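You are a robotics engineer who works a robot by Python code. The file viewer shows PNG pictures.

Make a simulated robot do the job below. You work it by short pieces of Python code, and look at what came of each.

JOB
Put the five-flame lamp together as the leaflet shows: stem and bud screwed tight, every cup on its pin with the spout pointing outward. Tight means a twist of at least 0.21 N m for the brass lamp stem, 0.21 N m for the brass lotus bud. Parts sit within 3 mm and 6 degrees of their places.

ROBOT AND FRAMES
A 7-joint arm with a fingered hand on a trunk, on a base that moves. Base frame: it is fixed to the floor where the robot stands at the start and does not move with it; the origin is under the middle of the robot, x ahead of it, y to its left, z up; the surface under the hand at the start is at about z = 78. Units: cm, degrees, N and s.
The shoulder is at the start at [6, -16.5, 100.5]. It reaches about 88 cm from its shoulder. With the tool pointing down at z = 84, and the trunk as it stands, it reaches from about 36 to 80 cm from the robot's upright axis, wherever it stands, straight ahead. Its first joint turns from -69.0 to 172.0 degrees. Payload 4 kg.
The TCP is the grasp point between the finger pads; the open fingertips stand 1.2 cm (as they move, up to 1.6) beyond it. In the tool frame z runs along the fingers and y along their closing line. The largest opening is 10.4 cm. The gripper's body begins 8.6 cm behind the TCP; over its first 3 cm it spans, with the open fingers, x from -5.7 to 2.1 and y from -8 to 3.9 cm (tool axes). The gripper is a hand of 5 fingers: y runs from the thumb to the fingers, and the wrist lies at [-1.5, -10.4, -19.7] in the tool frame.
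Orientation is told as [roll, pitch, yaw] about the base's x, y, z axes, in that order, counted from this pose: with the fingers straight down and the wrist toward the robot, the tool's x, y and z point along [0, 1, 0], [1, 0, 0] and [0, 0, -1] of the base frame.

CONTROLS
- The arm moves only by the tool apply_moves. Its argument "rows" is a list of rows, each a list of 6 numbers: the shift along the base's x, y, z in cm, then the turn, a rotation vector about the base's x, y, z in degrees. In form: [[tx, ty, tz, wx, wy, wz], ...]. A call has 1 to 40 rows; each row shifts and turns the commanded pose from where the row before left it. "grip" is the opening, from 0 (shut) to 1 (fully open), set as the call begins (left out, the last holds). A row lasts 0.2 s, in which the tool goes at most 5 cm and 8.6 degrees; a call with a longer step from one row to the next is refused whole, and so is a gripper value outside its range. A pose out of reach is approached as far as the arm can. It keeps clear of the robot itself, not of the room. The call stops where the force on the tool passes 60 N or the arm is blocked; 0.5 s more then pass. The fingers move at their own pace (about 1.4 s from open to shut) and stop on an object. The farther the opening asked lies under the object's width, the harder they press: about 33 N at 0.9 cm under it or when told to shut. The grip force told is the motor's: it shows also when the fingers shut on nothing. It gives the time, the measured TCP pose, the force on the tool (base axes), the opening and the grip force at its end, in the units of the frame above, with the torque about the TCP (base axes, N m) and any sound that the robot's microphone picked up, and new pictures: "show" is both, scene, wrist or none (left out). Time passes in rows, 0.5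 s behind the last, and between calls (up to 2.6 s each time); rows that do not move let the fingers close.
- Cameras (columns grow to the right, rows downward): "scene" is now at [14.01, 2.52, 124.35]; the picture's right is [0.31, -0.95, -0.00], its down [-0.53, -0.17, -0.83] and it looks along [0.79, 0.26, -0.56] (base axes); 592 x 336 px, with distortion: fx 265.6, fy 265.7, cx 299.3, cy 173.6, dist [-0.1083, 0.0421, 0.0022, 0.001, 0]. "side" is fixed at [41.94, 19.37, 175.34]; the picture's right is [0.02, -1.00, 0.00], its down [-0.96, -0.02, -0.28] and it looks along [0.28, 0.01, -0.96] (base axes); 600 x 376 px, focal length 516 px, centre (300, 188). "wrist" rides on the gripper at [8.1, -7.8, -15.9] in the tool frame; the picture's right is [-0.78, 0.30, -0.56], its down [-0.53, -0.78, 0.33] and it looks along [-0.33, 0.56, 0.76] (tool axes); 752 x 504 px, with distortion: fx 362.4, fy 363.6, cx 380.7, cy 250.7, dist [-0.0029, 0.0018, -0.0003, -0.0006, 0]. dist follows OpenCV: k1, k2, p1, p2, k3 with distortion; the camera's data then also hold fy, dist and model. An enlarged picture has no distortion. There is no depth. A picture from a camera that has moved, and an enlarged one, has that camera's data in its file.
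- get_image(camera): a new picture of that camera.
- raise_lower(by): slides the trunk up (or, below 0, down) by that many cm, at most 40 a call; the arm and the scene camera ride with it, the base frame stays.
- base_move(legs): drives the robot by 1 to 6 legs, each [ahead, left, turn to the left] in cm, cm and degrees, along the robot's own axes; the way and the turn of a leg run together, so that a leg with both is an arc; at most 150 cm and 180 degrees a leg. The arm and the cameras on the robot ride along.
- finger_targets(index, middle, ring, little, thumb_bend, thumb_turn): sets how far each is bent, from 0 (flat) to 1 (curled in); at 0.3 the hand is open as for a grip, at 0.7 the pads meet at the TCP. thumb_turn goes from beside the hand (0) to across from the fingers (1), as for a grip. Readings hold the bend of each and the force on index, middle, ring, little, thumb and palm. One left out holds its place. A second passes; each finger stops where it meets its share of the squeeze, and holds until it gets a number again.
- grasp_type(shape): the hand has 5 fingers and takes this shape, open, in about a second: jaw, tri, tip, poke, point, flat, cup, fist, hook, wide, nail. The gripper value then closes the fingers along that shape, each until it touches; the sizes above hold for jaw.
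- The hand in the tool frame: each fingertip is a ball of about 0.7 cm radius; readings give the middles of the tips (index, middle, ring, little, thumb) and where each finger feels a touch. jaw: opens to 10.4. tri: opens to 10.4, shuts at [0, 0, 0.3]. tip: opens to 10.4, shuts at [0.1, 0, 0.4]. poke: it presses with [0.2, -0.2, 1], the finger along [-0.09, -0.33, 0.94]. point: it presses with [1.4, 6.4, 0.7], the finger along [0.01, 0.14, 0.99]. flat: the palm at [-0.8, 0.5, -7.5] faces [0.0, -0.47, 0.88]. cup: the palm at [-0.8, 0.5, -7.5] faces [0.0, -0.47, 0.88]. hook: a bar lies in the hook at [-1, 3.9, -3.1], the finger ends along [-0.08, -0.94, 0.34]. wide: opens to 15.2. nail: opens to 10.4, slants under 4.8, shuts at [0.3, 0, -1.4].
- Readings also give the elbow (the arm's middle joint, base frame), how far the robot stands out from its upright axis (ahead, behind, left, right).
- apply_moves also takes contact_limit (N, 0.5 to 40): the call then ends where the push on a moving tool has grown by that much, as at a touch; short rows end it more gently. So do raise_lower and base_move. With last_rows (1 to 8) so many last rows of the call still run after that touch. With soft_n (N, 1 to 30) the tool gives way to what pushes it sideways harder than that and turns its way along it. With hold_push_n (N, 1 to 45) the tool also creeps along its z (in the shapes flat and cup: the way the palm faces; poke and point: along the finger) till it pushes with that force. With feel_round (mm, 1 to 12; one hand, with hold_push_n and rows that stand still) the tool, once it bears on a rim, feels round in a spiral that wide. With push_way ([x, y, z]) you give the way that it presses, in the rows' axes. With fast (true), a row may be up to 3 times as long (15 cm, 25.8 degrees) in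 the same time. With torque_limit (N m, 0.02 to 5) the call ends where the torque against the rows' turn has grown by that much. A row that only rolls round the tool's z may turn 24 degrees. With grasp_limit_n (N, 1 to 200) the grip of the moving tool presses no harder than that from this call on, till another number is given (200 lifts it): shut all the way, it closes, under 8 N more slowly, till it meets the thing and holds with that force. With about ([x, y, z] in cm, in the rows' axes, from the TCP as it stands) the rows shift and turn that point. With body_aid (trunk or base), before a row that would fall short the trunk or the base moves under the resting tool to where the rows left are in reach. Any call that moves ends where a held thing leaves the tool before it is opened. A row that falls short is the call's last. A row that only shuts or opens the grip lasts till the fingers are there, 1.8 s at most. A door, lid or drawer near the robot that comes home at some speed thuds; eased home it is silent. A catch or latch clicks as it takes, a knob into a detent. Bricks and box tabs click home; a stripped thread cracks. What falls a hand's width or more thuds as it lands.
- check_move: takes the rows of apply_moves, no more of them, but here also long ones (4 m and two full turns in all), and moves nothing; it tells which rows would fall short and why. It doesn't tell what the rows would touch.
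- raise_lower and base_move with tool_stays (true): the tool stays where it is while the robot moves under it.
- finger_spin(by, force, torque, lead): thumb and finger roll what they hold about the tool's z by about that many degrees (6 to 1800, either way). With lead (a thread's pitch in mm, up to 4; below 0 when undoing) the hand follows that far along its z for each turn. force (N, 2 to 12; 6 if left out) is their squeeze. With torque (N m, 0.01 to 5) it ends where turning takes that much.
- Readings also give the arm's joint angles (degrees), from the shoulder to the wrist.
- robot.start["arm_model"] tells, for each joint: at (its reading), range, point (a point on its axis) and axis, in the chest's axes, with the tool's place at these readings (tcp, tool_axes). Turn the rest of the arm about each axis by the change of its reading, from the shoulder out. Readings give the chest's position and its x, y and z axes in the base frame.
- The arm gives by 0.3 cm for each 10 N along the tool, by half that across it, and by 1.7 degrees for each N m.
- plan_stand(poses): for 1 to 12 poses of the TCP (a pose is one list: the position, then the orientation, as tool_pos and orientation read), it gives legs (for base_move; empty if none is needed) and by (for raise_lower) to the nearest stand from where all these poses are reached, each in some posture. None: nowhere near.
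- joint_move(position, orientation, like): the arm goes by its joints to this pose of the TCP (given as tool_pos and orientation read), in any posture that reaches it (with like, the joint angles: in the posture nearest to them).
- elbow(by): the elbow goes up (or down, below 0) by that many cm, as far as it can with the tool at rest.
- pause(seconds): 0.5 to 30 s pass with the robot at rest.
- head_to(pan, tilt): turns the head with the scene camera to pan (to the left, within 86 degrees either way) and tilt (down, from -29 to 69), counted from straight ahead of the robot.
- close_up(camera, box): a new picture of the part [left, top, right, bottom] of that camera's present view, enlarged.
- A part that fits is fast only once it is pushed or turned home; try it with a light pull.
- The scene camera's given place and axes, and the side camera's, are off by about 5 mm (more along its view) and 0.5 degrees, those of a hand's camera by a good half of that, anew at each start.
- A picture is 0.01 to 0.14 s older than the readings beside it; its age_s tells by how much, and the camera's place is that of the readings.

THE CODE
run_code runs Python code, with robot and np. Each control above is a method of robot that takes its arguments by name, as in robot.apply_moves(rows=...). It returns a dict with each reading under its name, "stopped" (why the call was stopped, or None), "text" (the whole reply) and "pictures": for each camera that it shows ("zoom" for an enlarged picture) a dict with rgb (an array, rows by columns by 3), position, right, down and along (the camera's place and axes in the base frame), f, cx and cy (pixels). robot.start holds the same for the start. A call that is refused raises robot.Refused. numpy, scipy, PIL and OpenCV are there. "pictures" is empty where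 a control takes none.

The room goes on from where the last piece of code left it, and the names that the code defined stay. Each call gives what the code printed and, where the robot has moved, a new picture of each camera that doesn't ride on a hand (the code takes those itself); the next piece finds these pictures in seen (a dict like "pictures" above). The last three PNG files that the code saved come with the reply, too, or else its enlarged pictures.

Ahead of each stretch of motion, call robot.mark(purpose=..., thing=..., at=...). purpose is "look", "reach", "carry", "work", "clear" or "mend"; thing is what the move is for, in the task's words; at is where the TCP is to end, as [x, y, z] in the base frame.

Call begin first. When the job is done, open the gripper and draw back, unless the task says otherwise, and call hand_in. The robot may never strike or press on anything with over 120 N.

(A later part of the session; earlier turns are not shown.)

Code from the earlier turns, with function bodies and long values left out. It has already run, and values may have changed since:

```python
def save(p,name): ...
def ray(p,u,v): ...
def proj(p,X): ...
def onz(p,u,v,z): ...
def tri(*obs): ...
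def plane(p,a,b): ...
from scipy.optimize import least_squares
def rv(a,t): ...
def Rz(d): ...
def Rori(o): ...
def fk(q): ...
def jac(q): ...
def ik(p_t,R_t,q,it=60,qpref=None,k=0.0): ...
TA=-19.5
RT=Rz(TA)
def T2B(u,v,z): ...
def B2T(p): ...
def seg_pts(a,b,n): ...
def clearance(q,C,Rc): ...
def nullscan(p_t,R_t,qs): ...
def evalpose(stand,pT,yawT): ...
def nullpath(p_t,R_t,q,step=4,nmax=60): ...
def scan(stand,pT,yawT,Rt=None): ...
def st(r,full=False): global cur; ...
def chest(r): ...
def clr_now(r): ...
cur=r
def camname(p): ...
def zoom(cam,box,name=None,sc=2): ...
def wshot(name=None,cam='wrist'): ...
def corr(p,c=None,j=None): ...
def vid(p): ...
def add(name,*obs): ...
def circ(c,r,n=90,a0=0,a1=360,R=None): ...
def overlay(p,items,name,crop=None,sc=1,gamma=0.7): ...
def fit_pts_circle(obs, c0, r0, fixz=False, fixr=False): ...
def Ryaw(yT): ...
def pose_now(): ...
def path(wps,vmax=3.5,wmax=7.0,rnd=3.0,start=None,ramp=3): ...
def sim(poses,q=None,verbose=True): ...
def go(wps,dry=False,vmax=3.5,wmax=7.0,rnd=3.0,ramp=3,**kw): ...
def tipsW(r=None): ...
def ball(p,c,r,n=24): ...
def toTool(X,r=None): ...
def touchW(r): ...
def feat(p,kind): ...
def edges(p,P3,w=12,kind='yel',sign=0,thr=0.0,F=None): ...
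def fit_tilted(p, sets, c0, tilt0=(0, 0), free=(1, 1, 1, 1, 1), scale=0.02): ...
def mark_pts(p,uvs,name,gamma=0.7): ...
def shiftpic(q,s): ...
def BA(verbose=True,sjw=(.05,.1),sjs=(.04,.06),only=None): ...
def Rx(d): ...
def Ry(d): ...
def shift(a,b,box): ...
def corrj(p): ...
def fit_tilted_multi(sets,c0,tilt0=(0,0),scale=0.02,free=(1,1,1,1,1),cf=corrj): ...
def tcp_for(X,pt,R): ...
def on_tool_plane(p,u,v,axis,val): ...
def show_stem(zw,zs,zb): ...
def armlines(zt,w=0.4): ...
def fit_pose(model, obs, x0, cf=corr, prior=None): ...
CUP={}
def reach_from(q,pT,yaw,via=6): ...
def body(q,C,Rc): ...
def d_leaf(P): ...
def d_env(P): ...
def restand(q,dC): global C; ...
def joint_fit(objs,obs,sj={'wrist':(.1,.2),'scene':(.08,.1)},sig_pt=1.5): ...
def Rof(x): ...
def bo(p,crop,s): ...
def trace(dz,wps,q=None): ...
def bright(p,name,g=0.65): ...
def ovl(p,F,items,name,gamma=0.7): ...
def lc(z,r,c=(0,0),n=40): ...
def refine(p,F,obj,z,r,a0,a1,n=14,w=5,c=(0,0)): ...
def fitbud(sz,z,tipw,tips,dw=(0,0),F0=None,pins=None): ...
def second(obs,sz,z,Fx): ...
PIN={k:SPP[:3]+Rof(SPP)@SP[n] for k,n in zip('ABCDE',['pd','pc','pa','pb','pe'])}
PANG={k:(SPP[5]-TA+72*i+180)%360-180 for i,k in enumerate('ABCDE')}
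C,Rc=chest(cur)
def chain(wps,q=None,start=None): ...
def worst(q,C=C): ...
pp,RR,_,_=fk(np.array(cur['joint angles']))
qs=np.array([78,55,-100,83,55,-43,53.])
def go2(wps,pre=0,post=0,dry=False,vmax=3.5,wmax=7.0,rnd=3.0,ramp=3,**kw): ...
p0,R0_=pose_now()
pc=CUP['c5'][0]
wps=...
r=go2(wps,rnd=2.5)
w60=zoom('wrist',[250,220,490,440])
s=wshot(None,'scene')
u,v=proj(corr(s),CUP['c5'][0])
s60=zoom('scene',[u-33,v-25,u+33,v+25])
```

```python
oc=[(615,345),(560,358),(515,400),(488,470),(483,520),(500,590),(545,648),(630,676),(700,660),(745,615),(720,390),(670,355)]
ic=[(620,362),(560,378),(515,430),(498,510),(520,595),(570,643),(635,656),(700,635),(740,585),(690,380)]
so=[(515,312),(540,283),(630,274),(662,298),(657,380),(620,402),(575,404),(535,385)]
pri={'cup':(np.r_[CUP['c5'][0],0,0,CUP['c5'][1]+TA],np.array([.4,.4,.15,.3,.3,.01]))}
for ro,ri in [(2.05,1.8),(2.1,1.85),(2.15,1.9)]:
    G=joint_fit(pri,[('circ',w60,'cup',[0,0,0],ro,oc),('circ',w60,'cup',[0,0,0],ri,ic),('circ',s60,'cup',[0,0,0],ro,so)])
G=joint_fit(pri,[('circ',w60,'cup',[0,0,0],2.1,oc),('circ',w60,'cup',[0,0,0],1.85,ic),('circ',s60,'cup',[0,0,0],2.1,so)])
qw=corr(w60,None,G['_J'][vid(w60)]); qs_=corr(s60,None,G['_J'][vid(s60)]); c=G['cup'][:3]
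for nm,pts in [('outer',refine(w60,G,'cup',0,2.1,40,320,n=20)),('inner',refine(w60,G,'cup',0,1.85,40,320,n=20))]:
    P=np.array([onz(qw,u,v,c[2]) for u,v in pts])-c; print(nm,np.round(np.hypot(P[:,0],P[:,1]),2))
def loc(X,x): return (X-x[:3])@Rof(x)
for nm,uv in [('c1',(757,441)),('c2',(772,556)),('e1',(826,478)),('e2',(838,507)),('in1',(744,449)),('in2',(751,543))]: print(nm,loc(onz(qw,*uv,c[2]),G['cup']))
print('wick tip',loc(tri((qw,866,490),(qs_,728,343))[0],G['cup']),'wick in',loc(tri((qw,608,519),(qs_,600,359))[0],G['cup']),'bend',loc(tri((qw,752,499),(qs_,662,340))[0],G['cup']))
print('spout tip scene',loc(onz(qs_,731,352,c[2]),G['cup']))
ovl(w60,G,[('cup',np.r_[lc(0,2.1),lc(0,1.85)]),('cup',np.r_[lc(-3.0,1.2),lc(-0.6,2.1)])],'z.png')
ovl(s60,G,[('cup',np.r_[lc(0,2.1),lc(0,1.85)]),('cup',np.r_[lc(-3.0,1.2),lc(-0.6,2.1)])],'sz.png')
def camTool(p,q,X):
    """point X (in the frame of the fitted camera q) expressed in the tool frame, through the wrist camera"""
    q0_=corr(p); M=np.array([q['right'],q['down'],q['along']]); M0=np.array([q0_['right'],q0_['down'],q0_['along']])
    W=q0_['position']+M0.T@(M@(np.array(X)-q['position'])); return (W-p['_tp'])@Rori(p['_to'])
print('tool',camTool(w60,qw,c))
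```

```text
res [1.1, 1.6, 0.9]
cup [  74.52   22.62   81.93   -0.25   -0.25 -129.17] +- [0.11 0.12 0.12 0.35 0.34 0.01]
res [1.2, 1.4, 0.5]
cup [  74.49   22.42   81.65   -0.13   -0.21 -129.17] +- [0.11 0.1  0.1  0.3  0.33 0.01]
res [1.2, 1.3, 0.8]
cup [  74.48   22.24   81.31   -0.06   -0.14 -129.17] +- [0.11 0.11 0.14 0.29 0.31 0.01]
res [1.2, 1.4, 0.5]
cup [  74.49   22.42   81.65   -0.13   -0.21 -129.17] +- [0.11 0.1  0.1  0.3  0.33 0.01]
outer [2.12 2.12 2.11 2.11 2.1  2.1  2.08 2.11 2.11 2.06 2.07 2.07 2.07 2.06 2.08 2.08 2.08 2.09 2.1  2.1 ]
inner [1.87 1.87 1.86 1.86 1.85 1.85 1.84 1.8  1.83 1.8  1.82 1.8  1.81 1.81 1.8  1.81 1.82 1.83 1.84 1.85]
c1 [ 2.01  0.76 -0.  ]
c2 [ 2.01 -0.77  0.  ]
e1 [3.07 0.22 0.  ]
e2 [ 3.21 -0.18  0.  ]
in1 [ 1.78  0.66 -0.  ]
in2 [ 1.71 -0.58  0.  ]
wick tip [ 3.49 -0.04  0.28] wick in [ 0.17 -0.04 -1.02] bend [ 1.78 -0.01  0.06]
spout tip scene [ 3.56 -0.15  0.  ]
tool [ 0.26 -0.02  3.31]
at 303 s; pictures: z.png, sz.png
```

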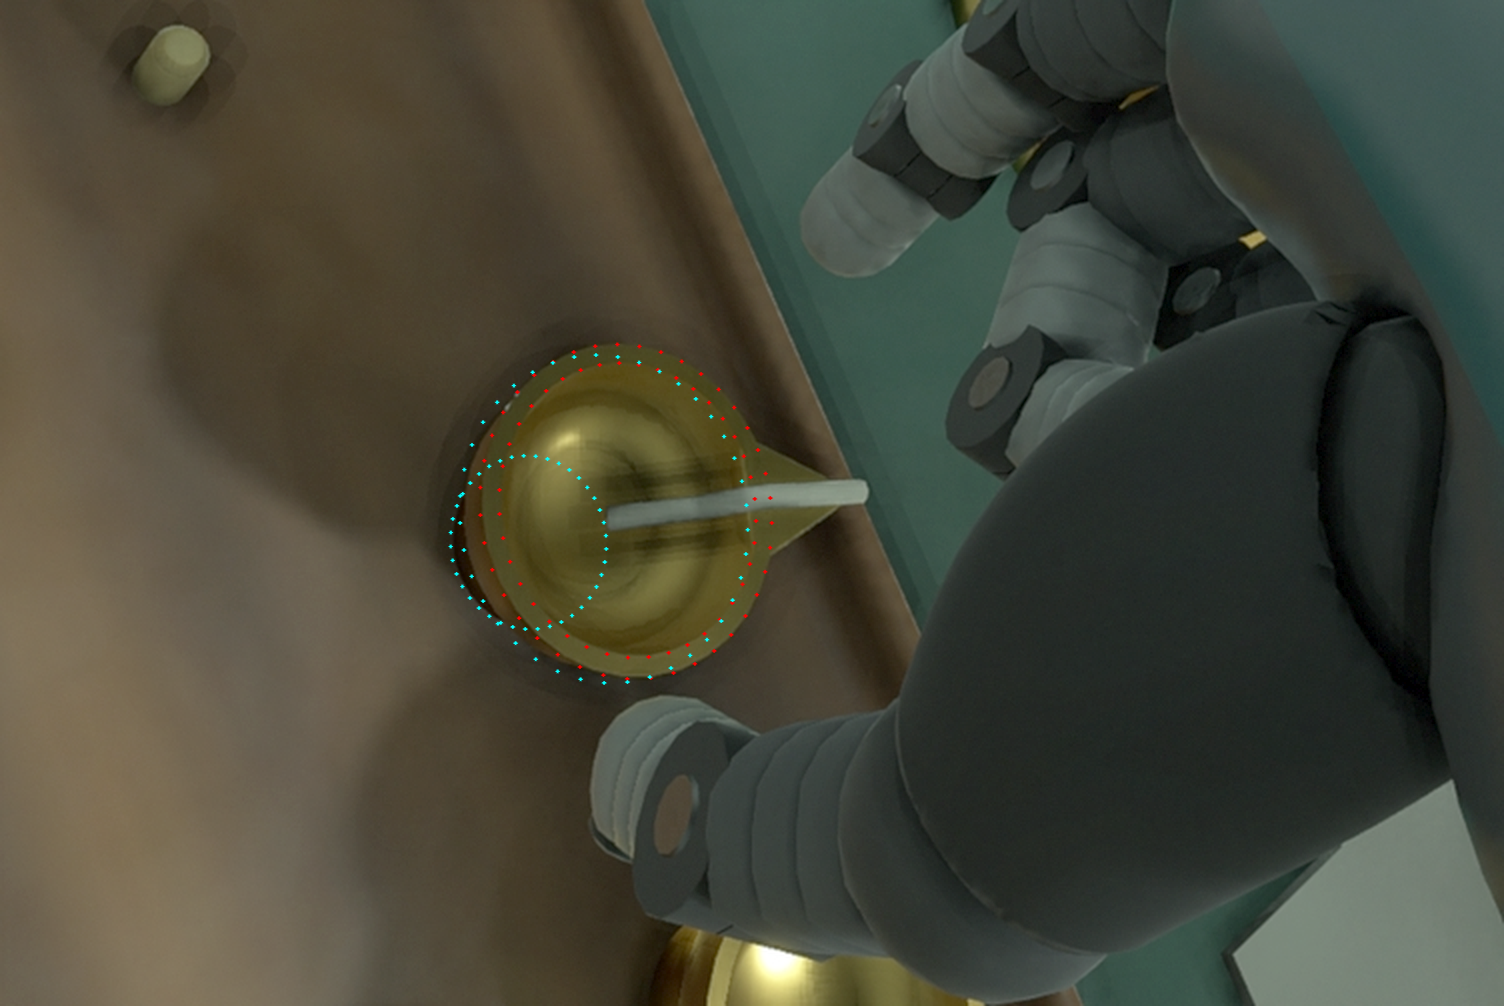

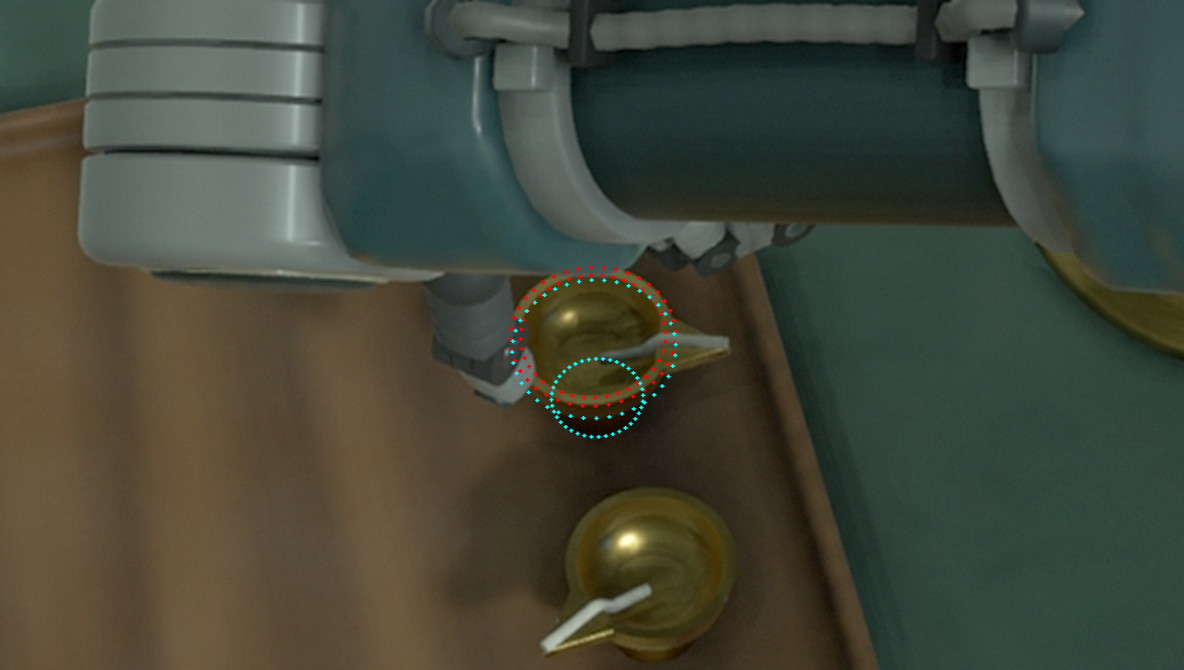

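```python
CM={'wt':np.array([3.49,0,0.28]),'wi':np.array([0.17,0,-1.02]),'k1':np.array([2.0,0.76,0]),'k2':np.array([2.0,-0.76,0])}
p0,R0_=pose_now()
d=R0_@np.array([0.21,0.08,3.35])
r=go2([(p0+d*[1,1,0.5],None),(p0+d,None)],vmax=1.2,rnd=0.6,ramp=2,contact_limit=5)
print(r['fingertips'])
WB=[280,230,470,410]
w61=zoom('wrist',WB); bright(w61,'z.png')
def cupfit1(p,x0,arcs=((35,325),),sig=(.3,.3,.3,2,2,.01),w=10,pts=(),it=3,quiet=True):
    """cup's pose from one wrist picture, by the rim's two edges"""
    q=corr(p); x=np.array(x0,float)
    for k in range(it):
        Fx={'cup':x,'_J':{}}; E=[]
        for r_ in (2.09,1.83):
            for a0,a1 in arcs: E+=[(r_,uv) for uv in refine(p,Fx,'cup',0,r_,a0,a1,n=max(3,int((a1-a0)/8)),w=w if k==0 else 5)]
        rr=np.array([e[0] for e in E]); uv=np.array([e[1] for e in E])
        D=q['along']+((uv[:,0]-q['cx'])/q['f'])[:,None]*q['right']+((uv[:,1]-q['cy'])/q['f'])[:,None]*q['down']
        def res(y):
            R=Rof(y); n=R[:,2]; Y=q['position']+D*(((y[:3]-q['position'])@n)/(D@n))[:,None]
            out=[(np.linalg.norm(Y-y[:3],axis=1)-rr)/0.012,(y-x0)/np.array(sig)]
            for L,u,v in pts: out.append((proj(q,y[:3]+R@L)-[u,v])/1.5)
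            return np.concatenate(out)
        s=least_squares(res,x,loss='cauchy',f_scale=1.5,x_scale=.1); x=s.x
    e=res(x)[:len(rr)]*0.012
    print('cup',x,'n',len(rr),'inl',int((np.abs(e)<.03).sum()),'tool',(x[:3]-p['_tp'])@Rori(p['_to']))
    return {'cup':x,'_J':{}}
CI=[('cup',np.r_[lc(0,2.09),lc(0,1.83)]),('cup',np.r_[lc(-3.0,1.17),list(CM.values())])]
```

```text
4 rows; every row is in reach
sim ok True clr [6.1 5.7 5.3 5.1] q [  58.   14. -100.   56.   33.  -72.  117.] elbow [ 36.14  33.25 118.13]
t 305.8 stop None pos [74.53, 22.26, 81.62] T [62.82 45.86 81.62] ori [-0.2, -0.1, -69.5] F [-0.5, -0.1, -0.4] M [0.01, -0.01, 0.01] gap 5.61 gf 0.0
   q [58.7, 13.9, -100.7, 56.4, 33.2, -71.8, 117.3] elbowT [ 35.92  33.34 118.43] ff [0.0, 0.0, 0.1, 0.1, 0.0, 0.0] clr 5.3
   extra {"joints allow a turn about the tool's z of": [40.0, -90.0]}
[[0.05, 3.59, 0.42], [-0.84, -0.37, -4.73], [-2.51, -0.69, -5.64], [-3.66, -0.9, -6.21], [0.08, -3.63, 0.26]]
at 306 s; pictures: scene, side, z.png
```

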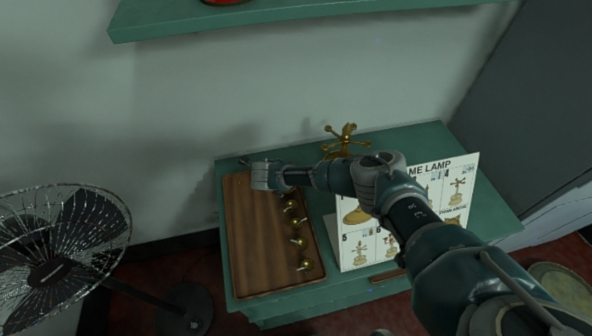

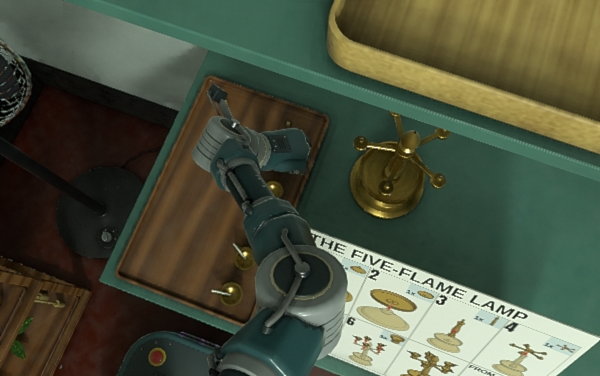

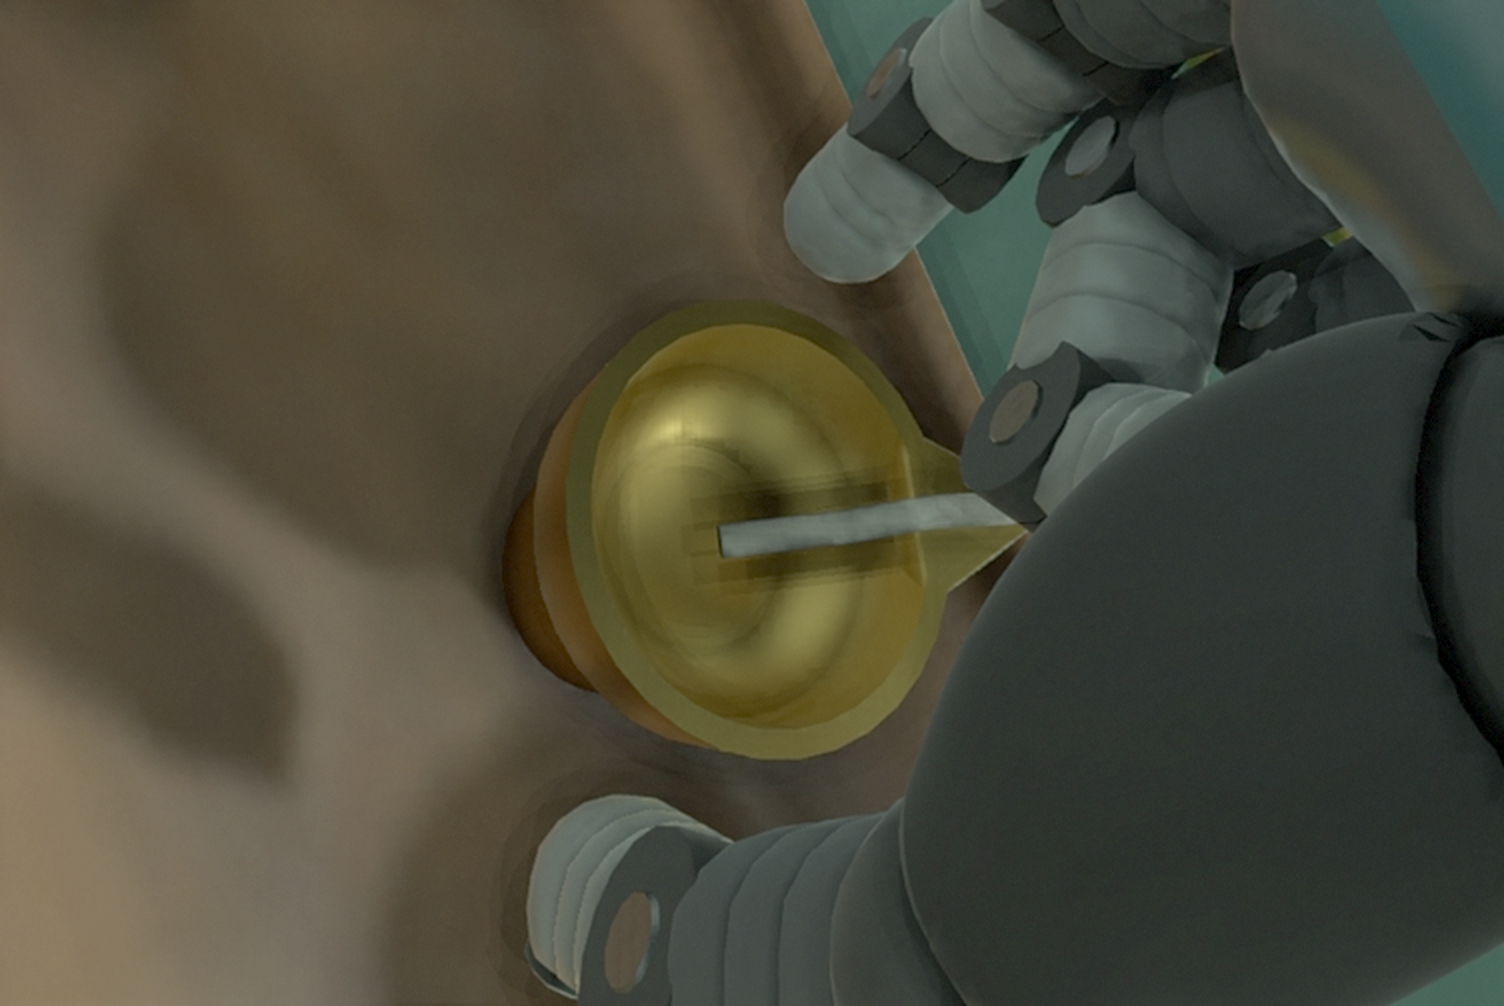

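```python
G1=cupfit1(w61,G['cup'],w=14,sig=(.3,.3,.3,.4,.4,.01)); ovl(w61,G1,CI,'z.png')
```

```text
cup [  74.47   22.47   81.69    0.06    0.15 -129.17] n 71 inl 69 tool [ 0.02 -0.22 -0.07]
at 306 s; pictures: z.png
```

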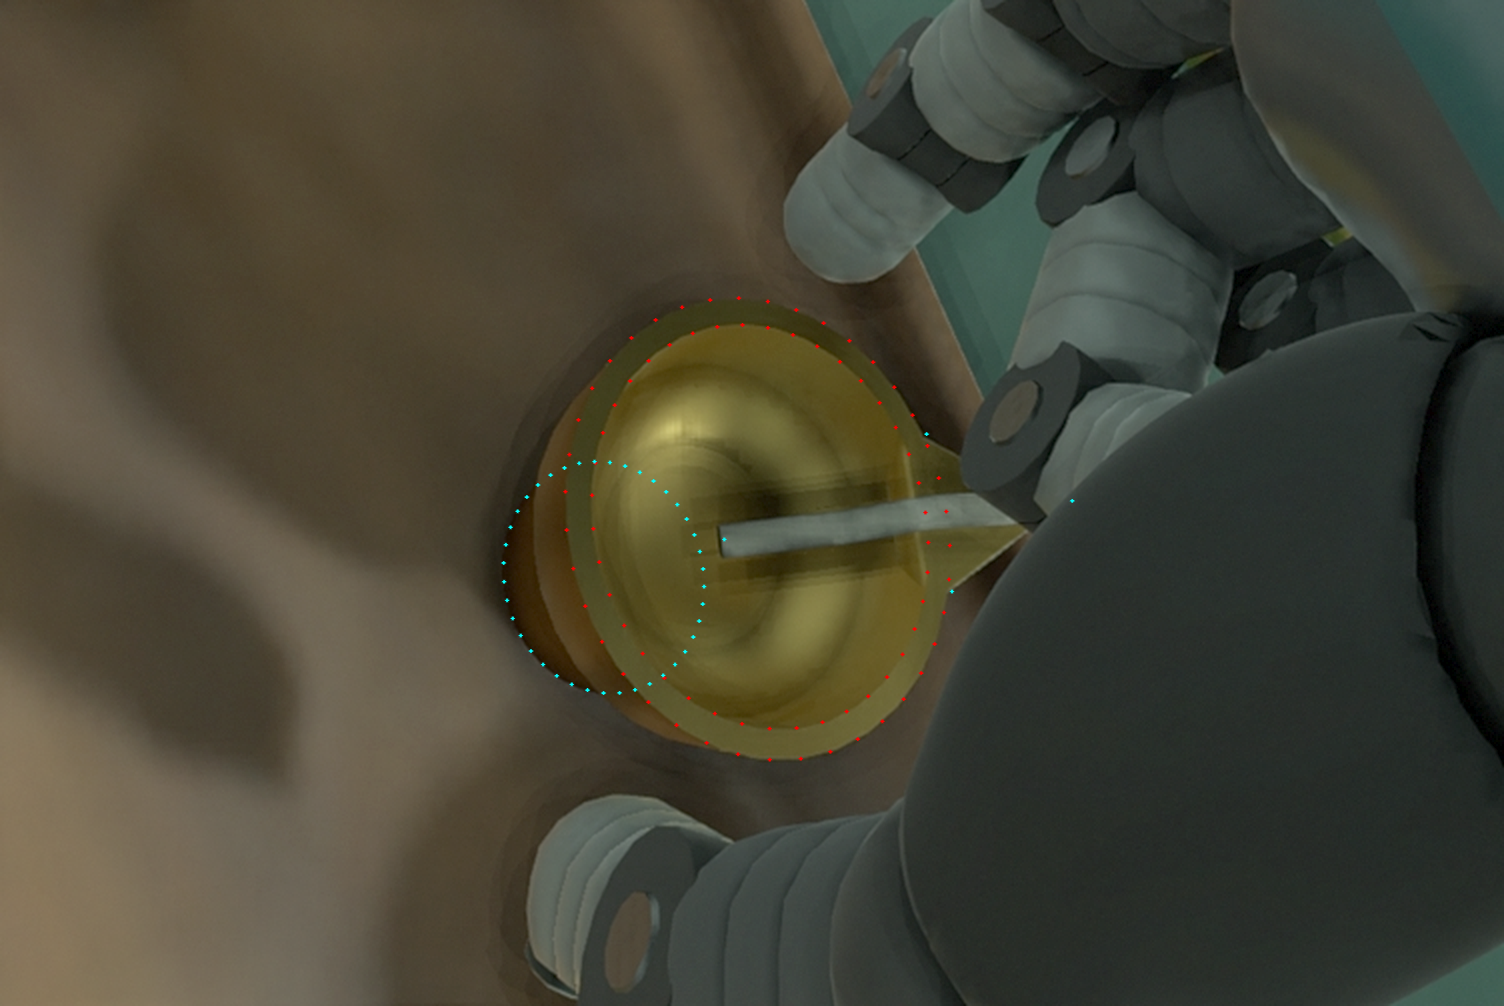

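```python
r=st(robot.apply_moves(rows=[[0.]*6]*4,grip=0.0,grasp_limit_n=8))
print(r['fingertips'])
w62=zoom('wrist',WB)
G2=cupfit1(w62,G1['cup'],w=14,sig=(.3,.3,.3,2,2,.01)); ovl(w62,G2,CI,'z.png')
```

```text
t 308.1 stop None pos [74.63, 22.16, 81.44] T [62.95 45.8  81.44] ori [-0.2, -0.1, -69.4] F [-0.1, -0.6, -0.8] M [0.01, 0.0, -0.02] gap 3.16 gf 8.3
   q [58.6, 13.8, -100.6, 56.2, 33.2, -71.7, 117.2] elbowT [ 35.79  33.3  118.58] ff [7.9, 0.0, 0.1, 0.0, 7.8, 0.0] clr 5.3
   extra {'mean force': [-0.04, 0.0, 0.09], 'touch': [[0.0, 1.73, 0.22], None, None, None, [0.05, -2.12, 0.27]], "joints allow a turn about the tool's z of": [40.0, -90.0]}
[[0.11, 2.01, 0.4], [-0.89, -0.41, -5.67], [-2.5, -0.6, -6.36], [-3.54, -0.66, -6.91], [0.0, -2.59, 0.26]]
cup [  74.57   22.5    81.82    4.47   -0.8  -129.17] n 60 inl 48 tool [ 0.07 -0.34 -0.38]
at 308 s; pictures: scene, side, z.png
```

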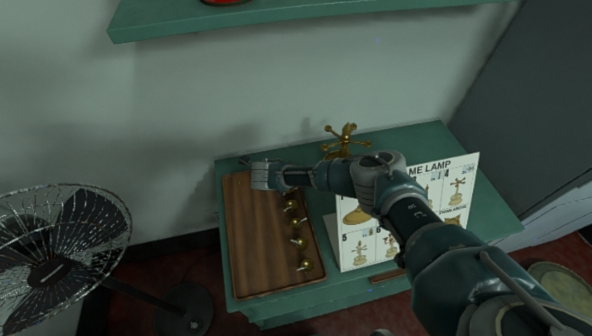

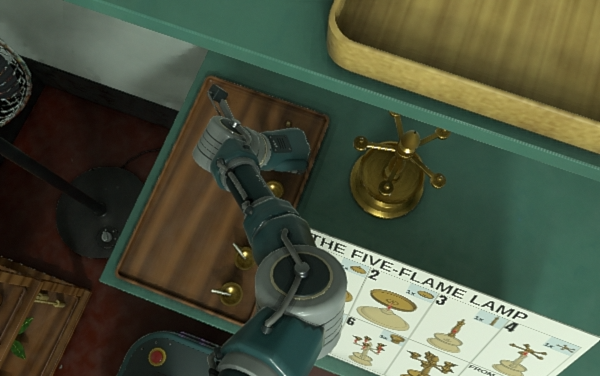

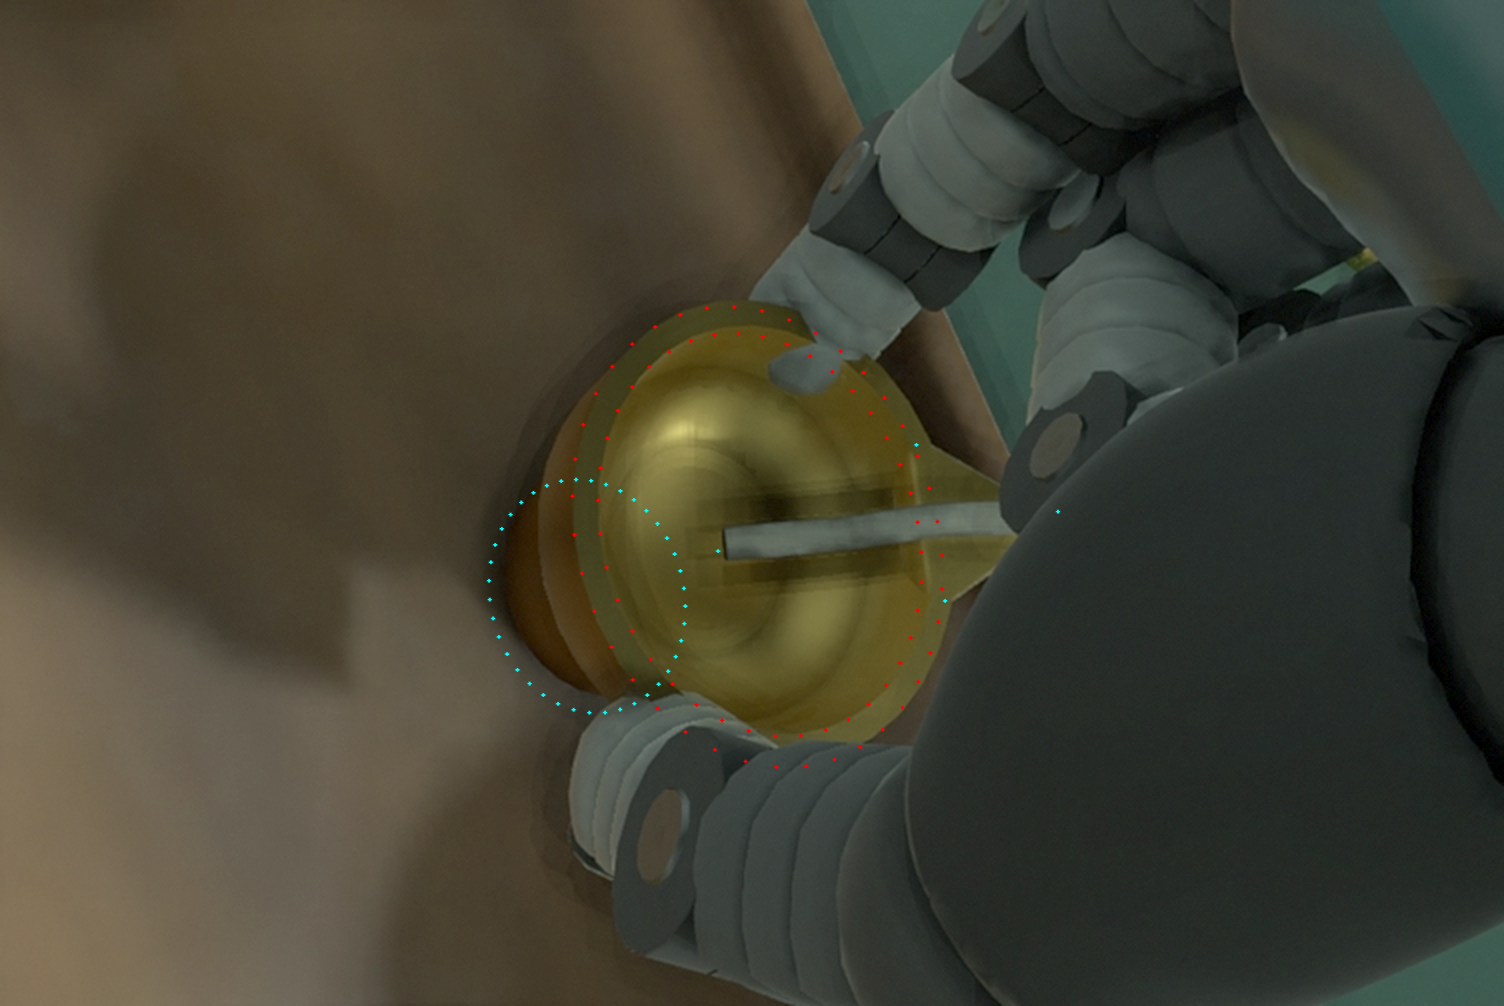

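```python
robot.mark(purpose="carry",thing="cup",at=[float(PIN['D'][0]),float(PIN['D'][1]),99.7])
p0,R0_=pose_now()
r=st(robot.apply_moves(rows=[[0,0,0.4,0,0,0],[0,0,0.7,0,0,0],[0,0,0.9,0,0,0],[0,0,1.0,0,0,0]],grasp_limit_n=6))
print(r['fingertips'])
w63=zoom('wrist',WB); bright(w63,'z.png')
```

```text
t 309.3 stop None pos [74.49, 22.16, 84.64] T [62.82 45.75 84.64] ori [-0.2, -0.2, -69.5] F [0.0, 0.1, 0.2] M [0.0, -0.04, -0.04] gap 2.99 gf 6.0
   q [60.9, 16.9, -99.3, 63.1, 33.6, -76.1, 117.1] elbowT [ 36.55  31.49 120.06] ff [6.5, 0.0, 0.0, 0.1, 6.4, 0.0] clr 6.3
   extra {'touch': [[-0.16, 1.68, 0.26], None, None, None, [0.1, -2.04, 0.2]], "joints allow a turn about the tool's z of": [40.0, -90.0]}
[[0.01, 2.1, 0.4], [-0.85, -0.22, -5.91], [-2.43, -0.49, -6.58], [-3.65, -0.59, -6.98], [0.0, -2.59, 0.26]]
at 309 s; pictures: scene, side, z.png
```

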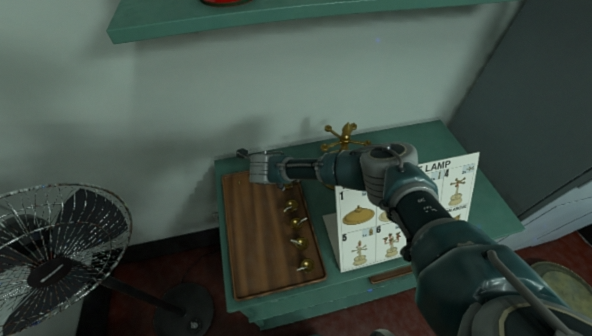

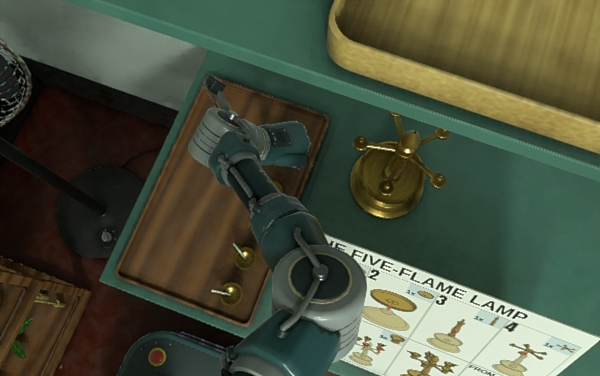

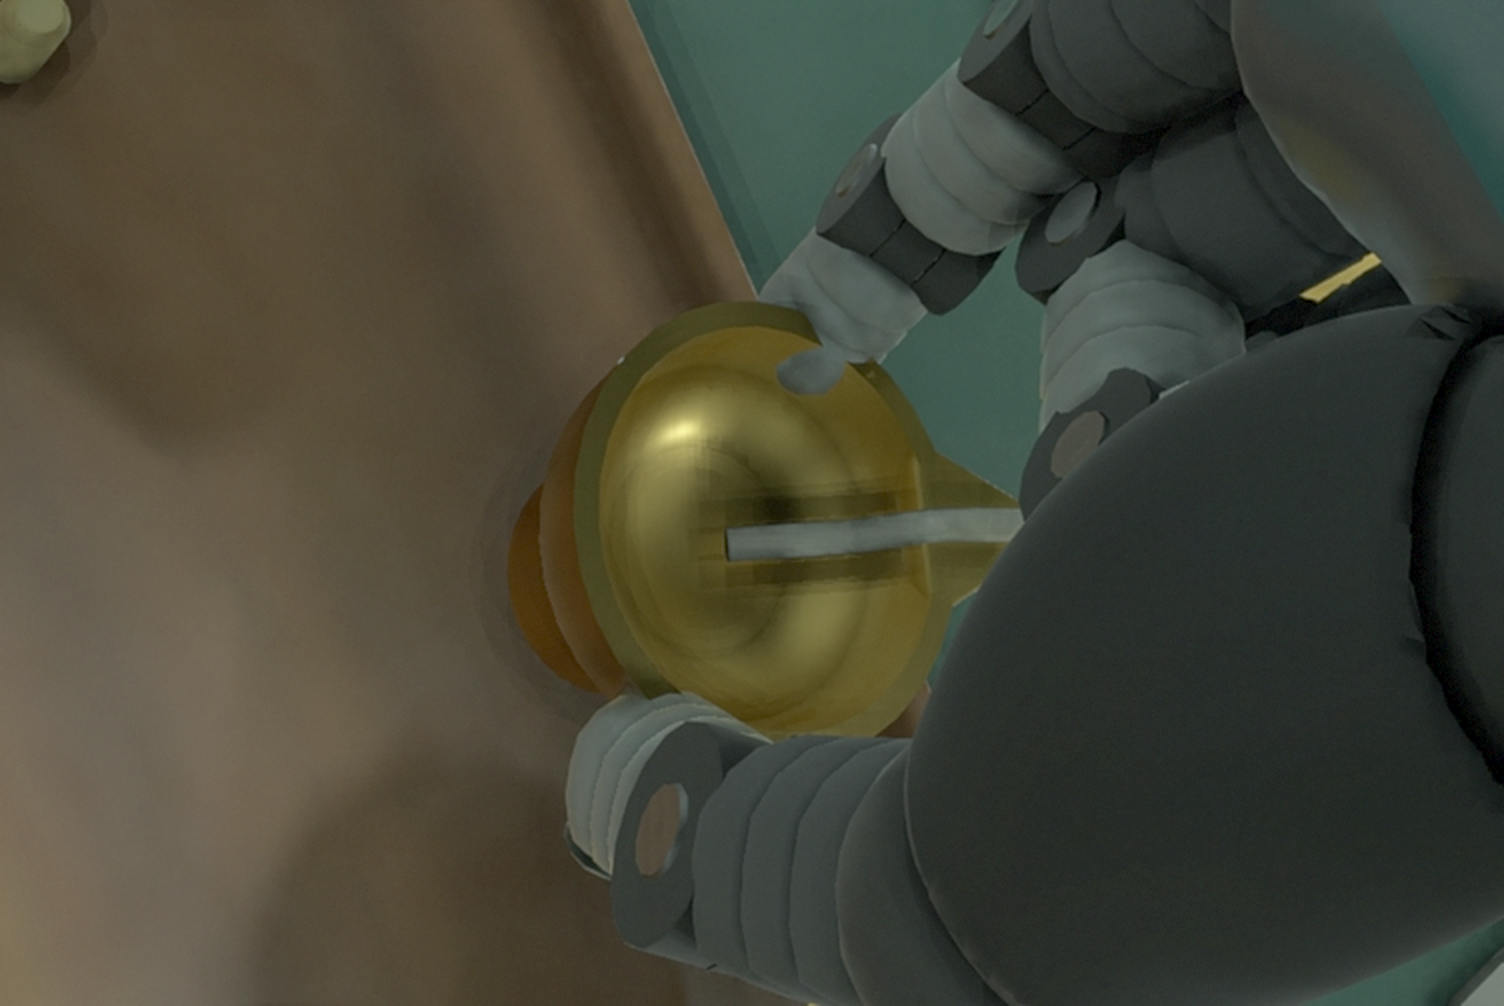

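```python
WSEG=(np.array([1.85,0,0.1]),np.array([3.49,0,0.28])); E1=(CM['k1'],np.array([3.53,0,0.])); E2=(CM['k2'],np.array([3.53,0,0.])); WIN=(np.array([0.17,0,-1.02]),np.array([1.78,0,0.06]))
def cup_edges(p,x,w,J=None,base=True):
    """edge points of rim and base that the fingers don't hide (angles from the tool's +y toward +x)"""
    Fx={'cup':x,'_J':({vid(p):J} if J is not None else {})}; yaw=p['_to'][2]; o=x[5]-yaw; E=[]
    for z_,r_,arcs in [(0,2.09,[(22,150),(-128,-22)]),(0,1.83,[(22,160),(-140,-22)])]+([(-3.0,1.17,[(75,165)])] if base else []):
        for a0,a1 in arcs:
            for a in np.arange(a0,a1,7.0):
                ac=(a-o+180)%360-180
                if z_==0 and abs(ac)<26: continue
                E+=[(z_,r_,uv) for uv in refine(p,Fx,'cup',z_,r_,ac,ac,n=1,w=w)]
    return E
_refine0=refine
def refine(p,F,obj,z,r,a0,a1,n=14,w=5,c=(0,0)):
    from scipy.ndimage import map_coordinates,gaussian_filter
    if '_sm' not in p: p['_sm']=gaussian_filter(np.sqrt(p['rgb'].astype(float)),(1.2,1.2,0))
    im=p['_sm']; q=corr(p,None,F['_J'].get(vid(p))); x=F[obj]; R=Rof(x)
    a=np.radians(np.linspace(a0,a1,n)); L=np.c_[c[0]+r*np.cos(a),c[1]+r*np.sin(a),np.full(n,z)]; L2=np.c_[c[0]+r*np.cos(a+.01),c[1]+r*np.sin(a+.01),np.full(n,z)]
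    A=np.atleast_2d(proj(q,x[:3]+L@R.T)); B=np.atleast_2d(proj(q,x[:3]+L2@R.T))-A; B/=np.linalg.norm(B,axis=1)[:,None]; N=np.c_[B[:,1],-B[:,0]]
    s=np.arange(-w,w+.01,.25); out=[]
    for a_,b_,n_ in zip(A,B,N):
        if not(8<a_[0]<im.shape[1]-8 and 8<a_[1]<im.shape[0]-8): continue
        pr=0
        for t in (-4,-2,0,2,4):
            P=a_+t*b_+s[:,None]*n_; pr=pr+np.stack([map_coordinates(im[:,:,k],[P[:,1],P[:,0]],order=1) for k in range(3)],1)
        g=np.linalg.norm(np.gradient(pr,axis=0),axis=1); i=g.argmax()
        if 0<i<len(s)-1: out.append(tuple(a_+s[i]*n_))
    return out
def circ_res(q,y,Z,rr,uv,cx=0,cy=0):
    R=Rof(y); n=R[:,2]; Cc=y[:3]+np.c_[cx+0*Z,cy+0*Z,Z]@R.T
    D=q['along']+((uv[:,0]-q['cx'])/q['f'])[:,None]*q['right']+((uv[:,1]-q['cy'])/q['f'])[:,None]*q['down']
    Y=q['position']+D*(((Cc-q['position'])@n)/(D@n))[:,None]
    return np.linalg.norm(Y-Cc,axis=1)-rr
def pl_res(q,y,pts,lines):
    R=Rof(y); out=[np.zeros(0)]
    for L,u,v in pts: out.append((proj(q,y[:3]+R@L)-[u,v])/2.0)
    for (a,b),u,v in lines:
        A_,B_=proj(q,y[:3]+np.array([a,b])@R.T); t=(B_-A_)/np.linalg.norm(B_-A_); out.append([((u-A_[0])*t[1]-(v-A_[1])*t[0])/1.5])
    return np.concatenate(out)
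def cupfit(p,x0,pts=(),lines=(),sig=(.4,.4,.4,2,2,5),w=10,base=True):
    q=corr(p); x=np.array(x0,float); x0=x.copy()
    for k in range(4):
        E=cup_edges(p,x,w if k<2 else 4,base=base); Z=np.array([e[0] for e in E]); rr=np.array([e[1] for e in E]); uv=np.array([e[2] for e in E])
        res=lambda y: np.r_[circ_res(q,y,Z,rr,uv)/0.012,(y-x0)/np.array(sig),pl_res(q,y,pts,lines)]
        s=least_squares(res,x,loss='cauchy',f_scale=1.5,x_scale=.1); x=s.x
    e=circ_res(q,x,Z,rr,uv); Rt=Rori(p['_to']); bot=x[:3]+Rof(x)@[0,0,-3.0]
    print('cup',x,'n',len(rr),'inl',int((np.abs(e)<.03).sum()),'base',int(((Z<0)&(np.abs(e)<.03)).sum()),'| tool rim',(x[:3]-p['_tp'])@Rt,'bottom',(bot-p['_tp'])@Rt,'o %.1f'%((x[5]-p['_to'][2]+180)%360-180),'ptres',np.round(pl_res(q,x,pts,lines),1))
    return {'cup':x,'_J':{},'E':E,'pts':pts,'lines':lines}
def carry_x(x,pa,pb):
    """pose x seen with the tool as in picture pa, moved with the tool to picture pb"""
    M=Rori(pb['_to'])@Rori(pa['_to']).T; R=M@Rof(x); n=R[:,2]; t=np.degrees(np.cross([0,0,1],n))
    y=np.r_[pb['_tp']+M@(x[:3]-pa['_tp']),t[0],t[1],0]; R2=Rof(y).T@R; y[5]=np.degrees(np.arctan2(R2[1,0],R2[0,0])); return y
Gc=cupfit(w61,G1['cup'],pts=[(CM['wi'],722,541),(CM['k1'],924,436),(CM['k2'],948,594)],lines=[(WSEG,960,509),(E2,1000,552)])
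G3=cupfit(w63,carry_x(Gc['cup'],w61,w63),pts=[(CM['wi'],729,544),(CM['k1'],937,452),(CM['k2'],953,605)],lines=[(WSEG,1000,525),(E1,1010,496)])
ovl(w63,G3,CI,'z.png')
```

```text
cup [  74.48   22.48   81.71    0.21   -0.05 -129.52] n 68 inl 67 base 13 | tool rim [ 0.03 -0.23 -0.09] bottom [ 0.04 -0.24  2.91] o -60.0 ptres [ 0.7 -1.1  1.1 -0.6  1.4 -0.8  0.3  0.4]
cup [  74.42   22.36   84.82   -0.26   -0.62 -132.63] n 70 inl 70 base 13 | tool rim [ 0.01 -0.21 -0.18] bottom [ 0.04 -0.2   2.82] o -63.1 ptres [ 0.5 -0.6  0.6 -1.4  1.3  1.6  0.4 -0.6]
at 309 s; pictures: z.png
```

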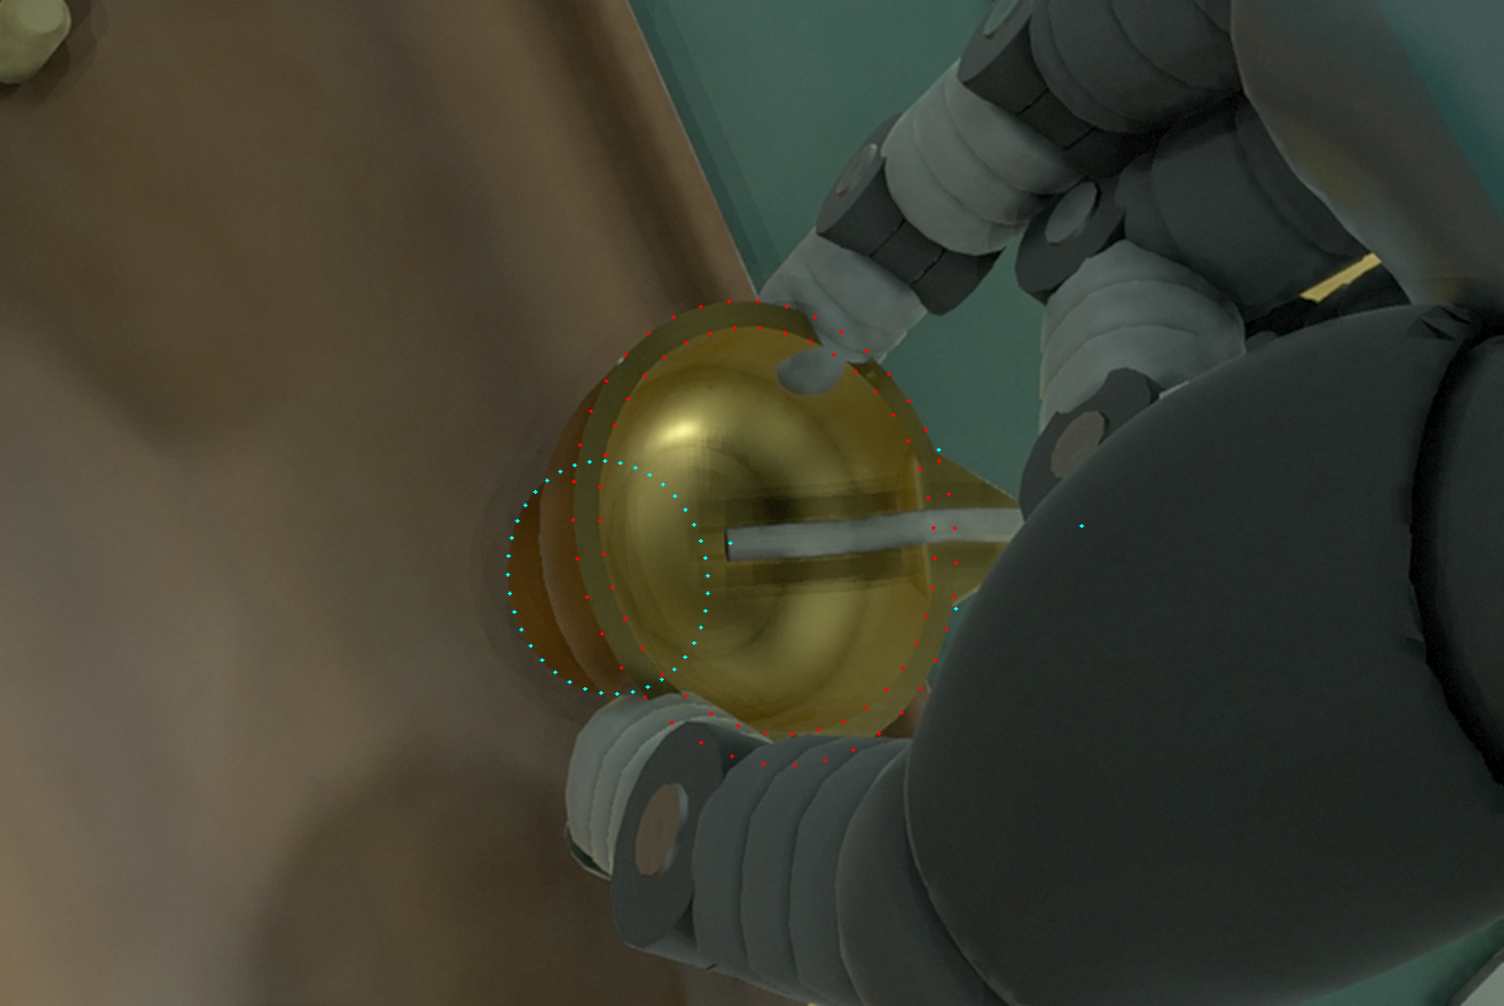

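```python
def place_pose(G,p,k,h):
    x=G['cup']; Rt=Rori(p['_to']); bot=(x[:3]+Rof(x)@[0,0,-3.0]-p['_tp'])@Rt; o=(x[5]-p['_to'][2]+180)%360-180
    yw=(PANG[k]-o+180)%360-180; R=Ryaw(yw); return np.r_[PIN[k][:2],97.8+h]-R@bot,R,yw
pt,Rt_,yw=place_pose(G3,w63,'D',0.8); print(pt,yw)
wps=[(T2B(62.0,45.0,103),None),(T2B(61.5,38,109),None),(np.r_[pt[:2],109],Rt_),(pt,Rt_)]
go2(wps,dry=True,vmax=3.2,rnd=3)
```

```text
[ 66.1   -2.61 101.42] -52.4373357309473
19 rows; every row is in reach
sim ok True clr [ 6.7  7.7  9.6 11.3 11.1 11.2 11.  11.   9.3  8.1  7.7  7.7  7.7  7.7  7.8  9.3 11.5 11.  10.6] q [ 74.  55. -93.  85.  44. -73.  95.] elbow [ 28.3   12.9  130.32]
[[62.8, 45.7, 85.7], [62.7, 45.6, 87.8], [62.5, 45.5, 90.9], [62.4, 45.4, 94.1], [62.3, 45.2, 97.2], [62.1, 45.1, 100.4], [62.0, 44.2, 103.2], [61.8, 42.2, 105.4], [61.6, 39.8, 107.4], [61.6, 37.1, 108.7], [61.9, 34.1, 109.0], [62.1, 30.9, 109.0], [62.4, 27.8, 109.0], [62.7, 24.6, 109.0], [63.0, 21.7, 108.8], [63.1, 19.9, 107.4], [63.2, 19.6, 104.6], [63.2, 19.6, 102.5], [63.2, 19.6, 101.4]]
at 309 s; pictures: scene, side
```

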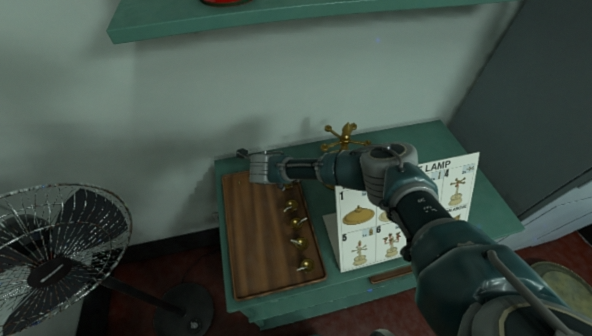

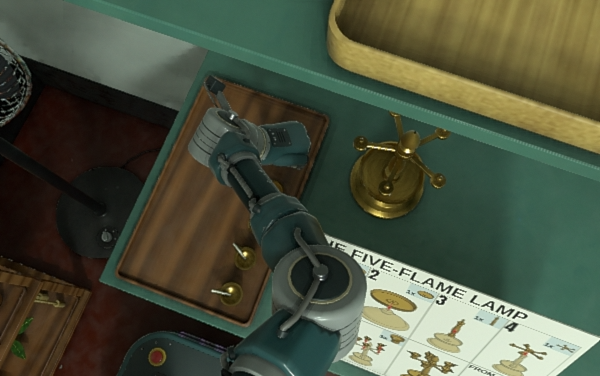

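```python
r=go2(wps,vmax=3.2,rnd=3,ramp=4)
print(r['fingertips'])
w64=zoom('wrist',WB); bright(w64,'z.png')
WW=[130,130,470,490]
w64w=zoom('wrist',WW); bright(w64w,'z2.png')
SB=[315,105,381,160]
s64=zoom('scene',SB); bright(s64,'sz.png',0.75)
```

```text
20 rows; every row is in reach
sim ok True clr [ 6.6  7.3  8.6 10.5 11.1 11.3 11.1 11.  10.3  8.6  7.8  7.7  7.7  7.7  7.7  8.4 10.5 11.3 10.9 10.6] q [ 74.  55. -93.  84.  44. -73.  95.] elbow [ 28.3   12.9  130.32]
t 313.7 stop None pos [66.24, -2.62, 101.41] T [ 63.32  19.64 101.41] ori [0.2, 0.1, -72.0] F [0.3, -0.4, -0.6] M [-0.03, -0.01, 0.01] gap 3.06 gf 6.3
   q [75.2, 54.6, -93.8, 84.7, 43.8, -73.2, 95.8] elbowT [ 28.13  13.21 130.71] ff [6.3, 0.1, 0.1, 0.1, 6.2, 0.0] clr 10.6
   extra {'touch': [[0.04, 1.7, 0.38], None, None, None, [0.08, -2.1, 0.22]], "joints allow a turn about the tool's z of": [90.0, -60.0]}
[[0.09, 2.11, 0.38], [-0.85, -0.22, -5.91], [-2.43, -0.49, -6.58], [-3.65, -0.59, -6.98], [0.0, -2.59, 0.26]]
at 314 s; pictures: scene, side, z.png, z2.png, sz.png
```

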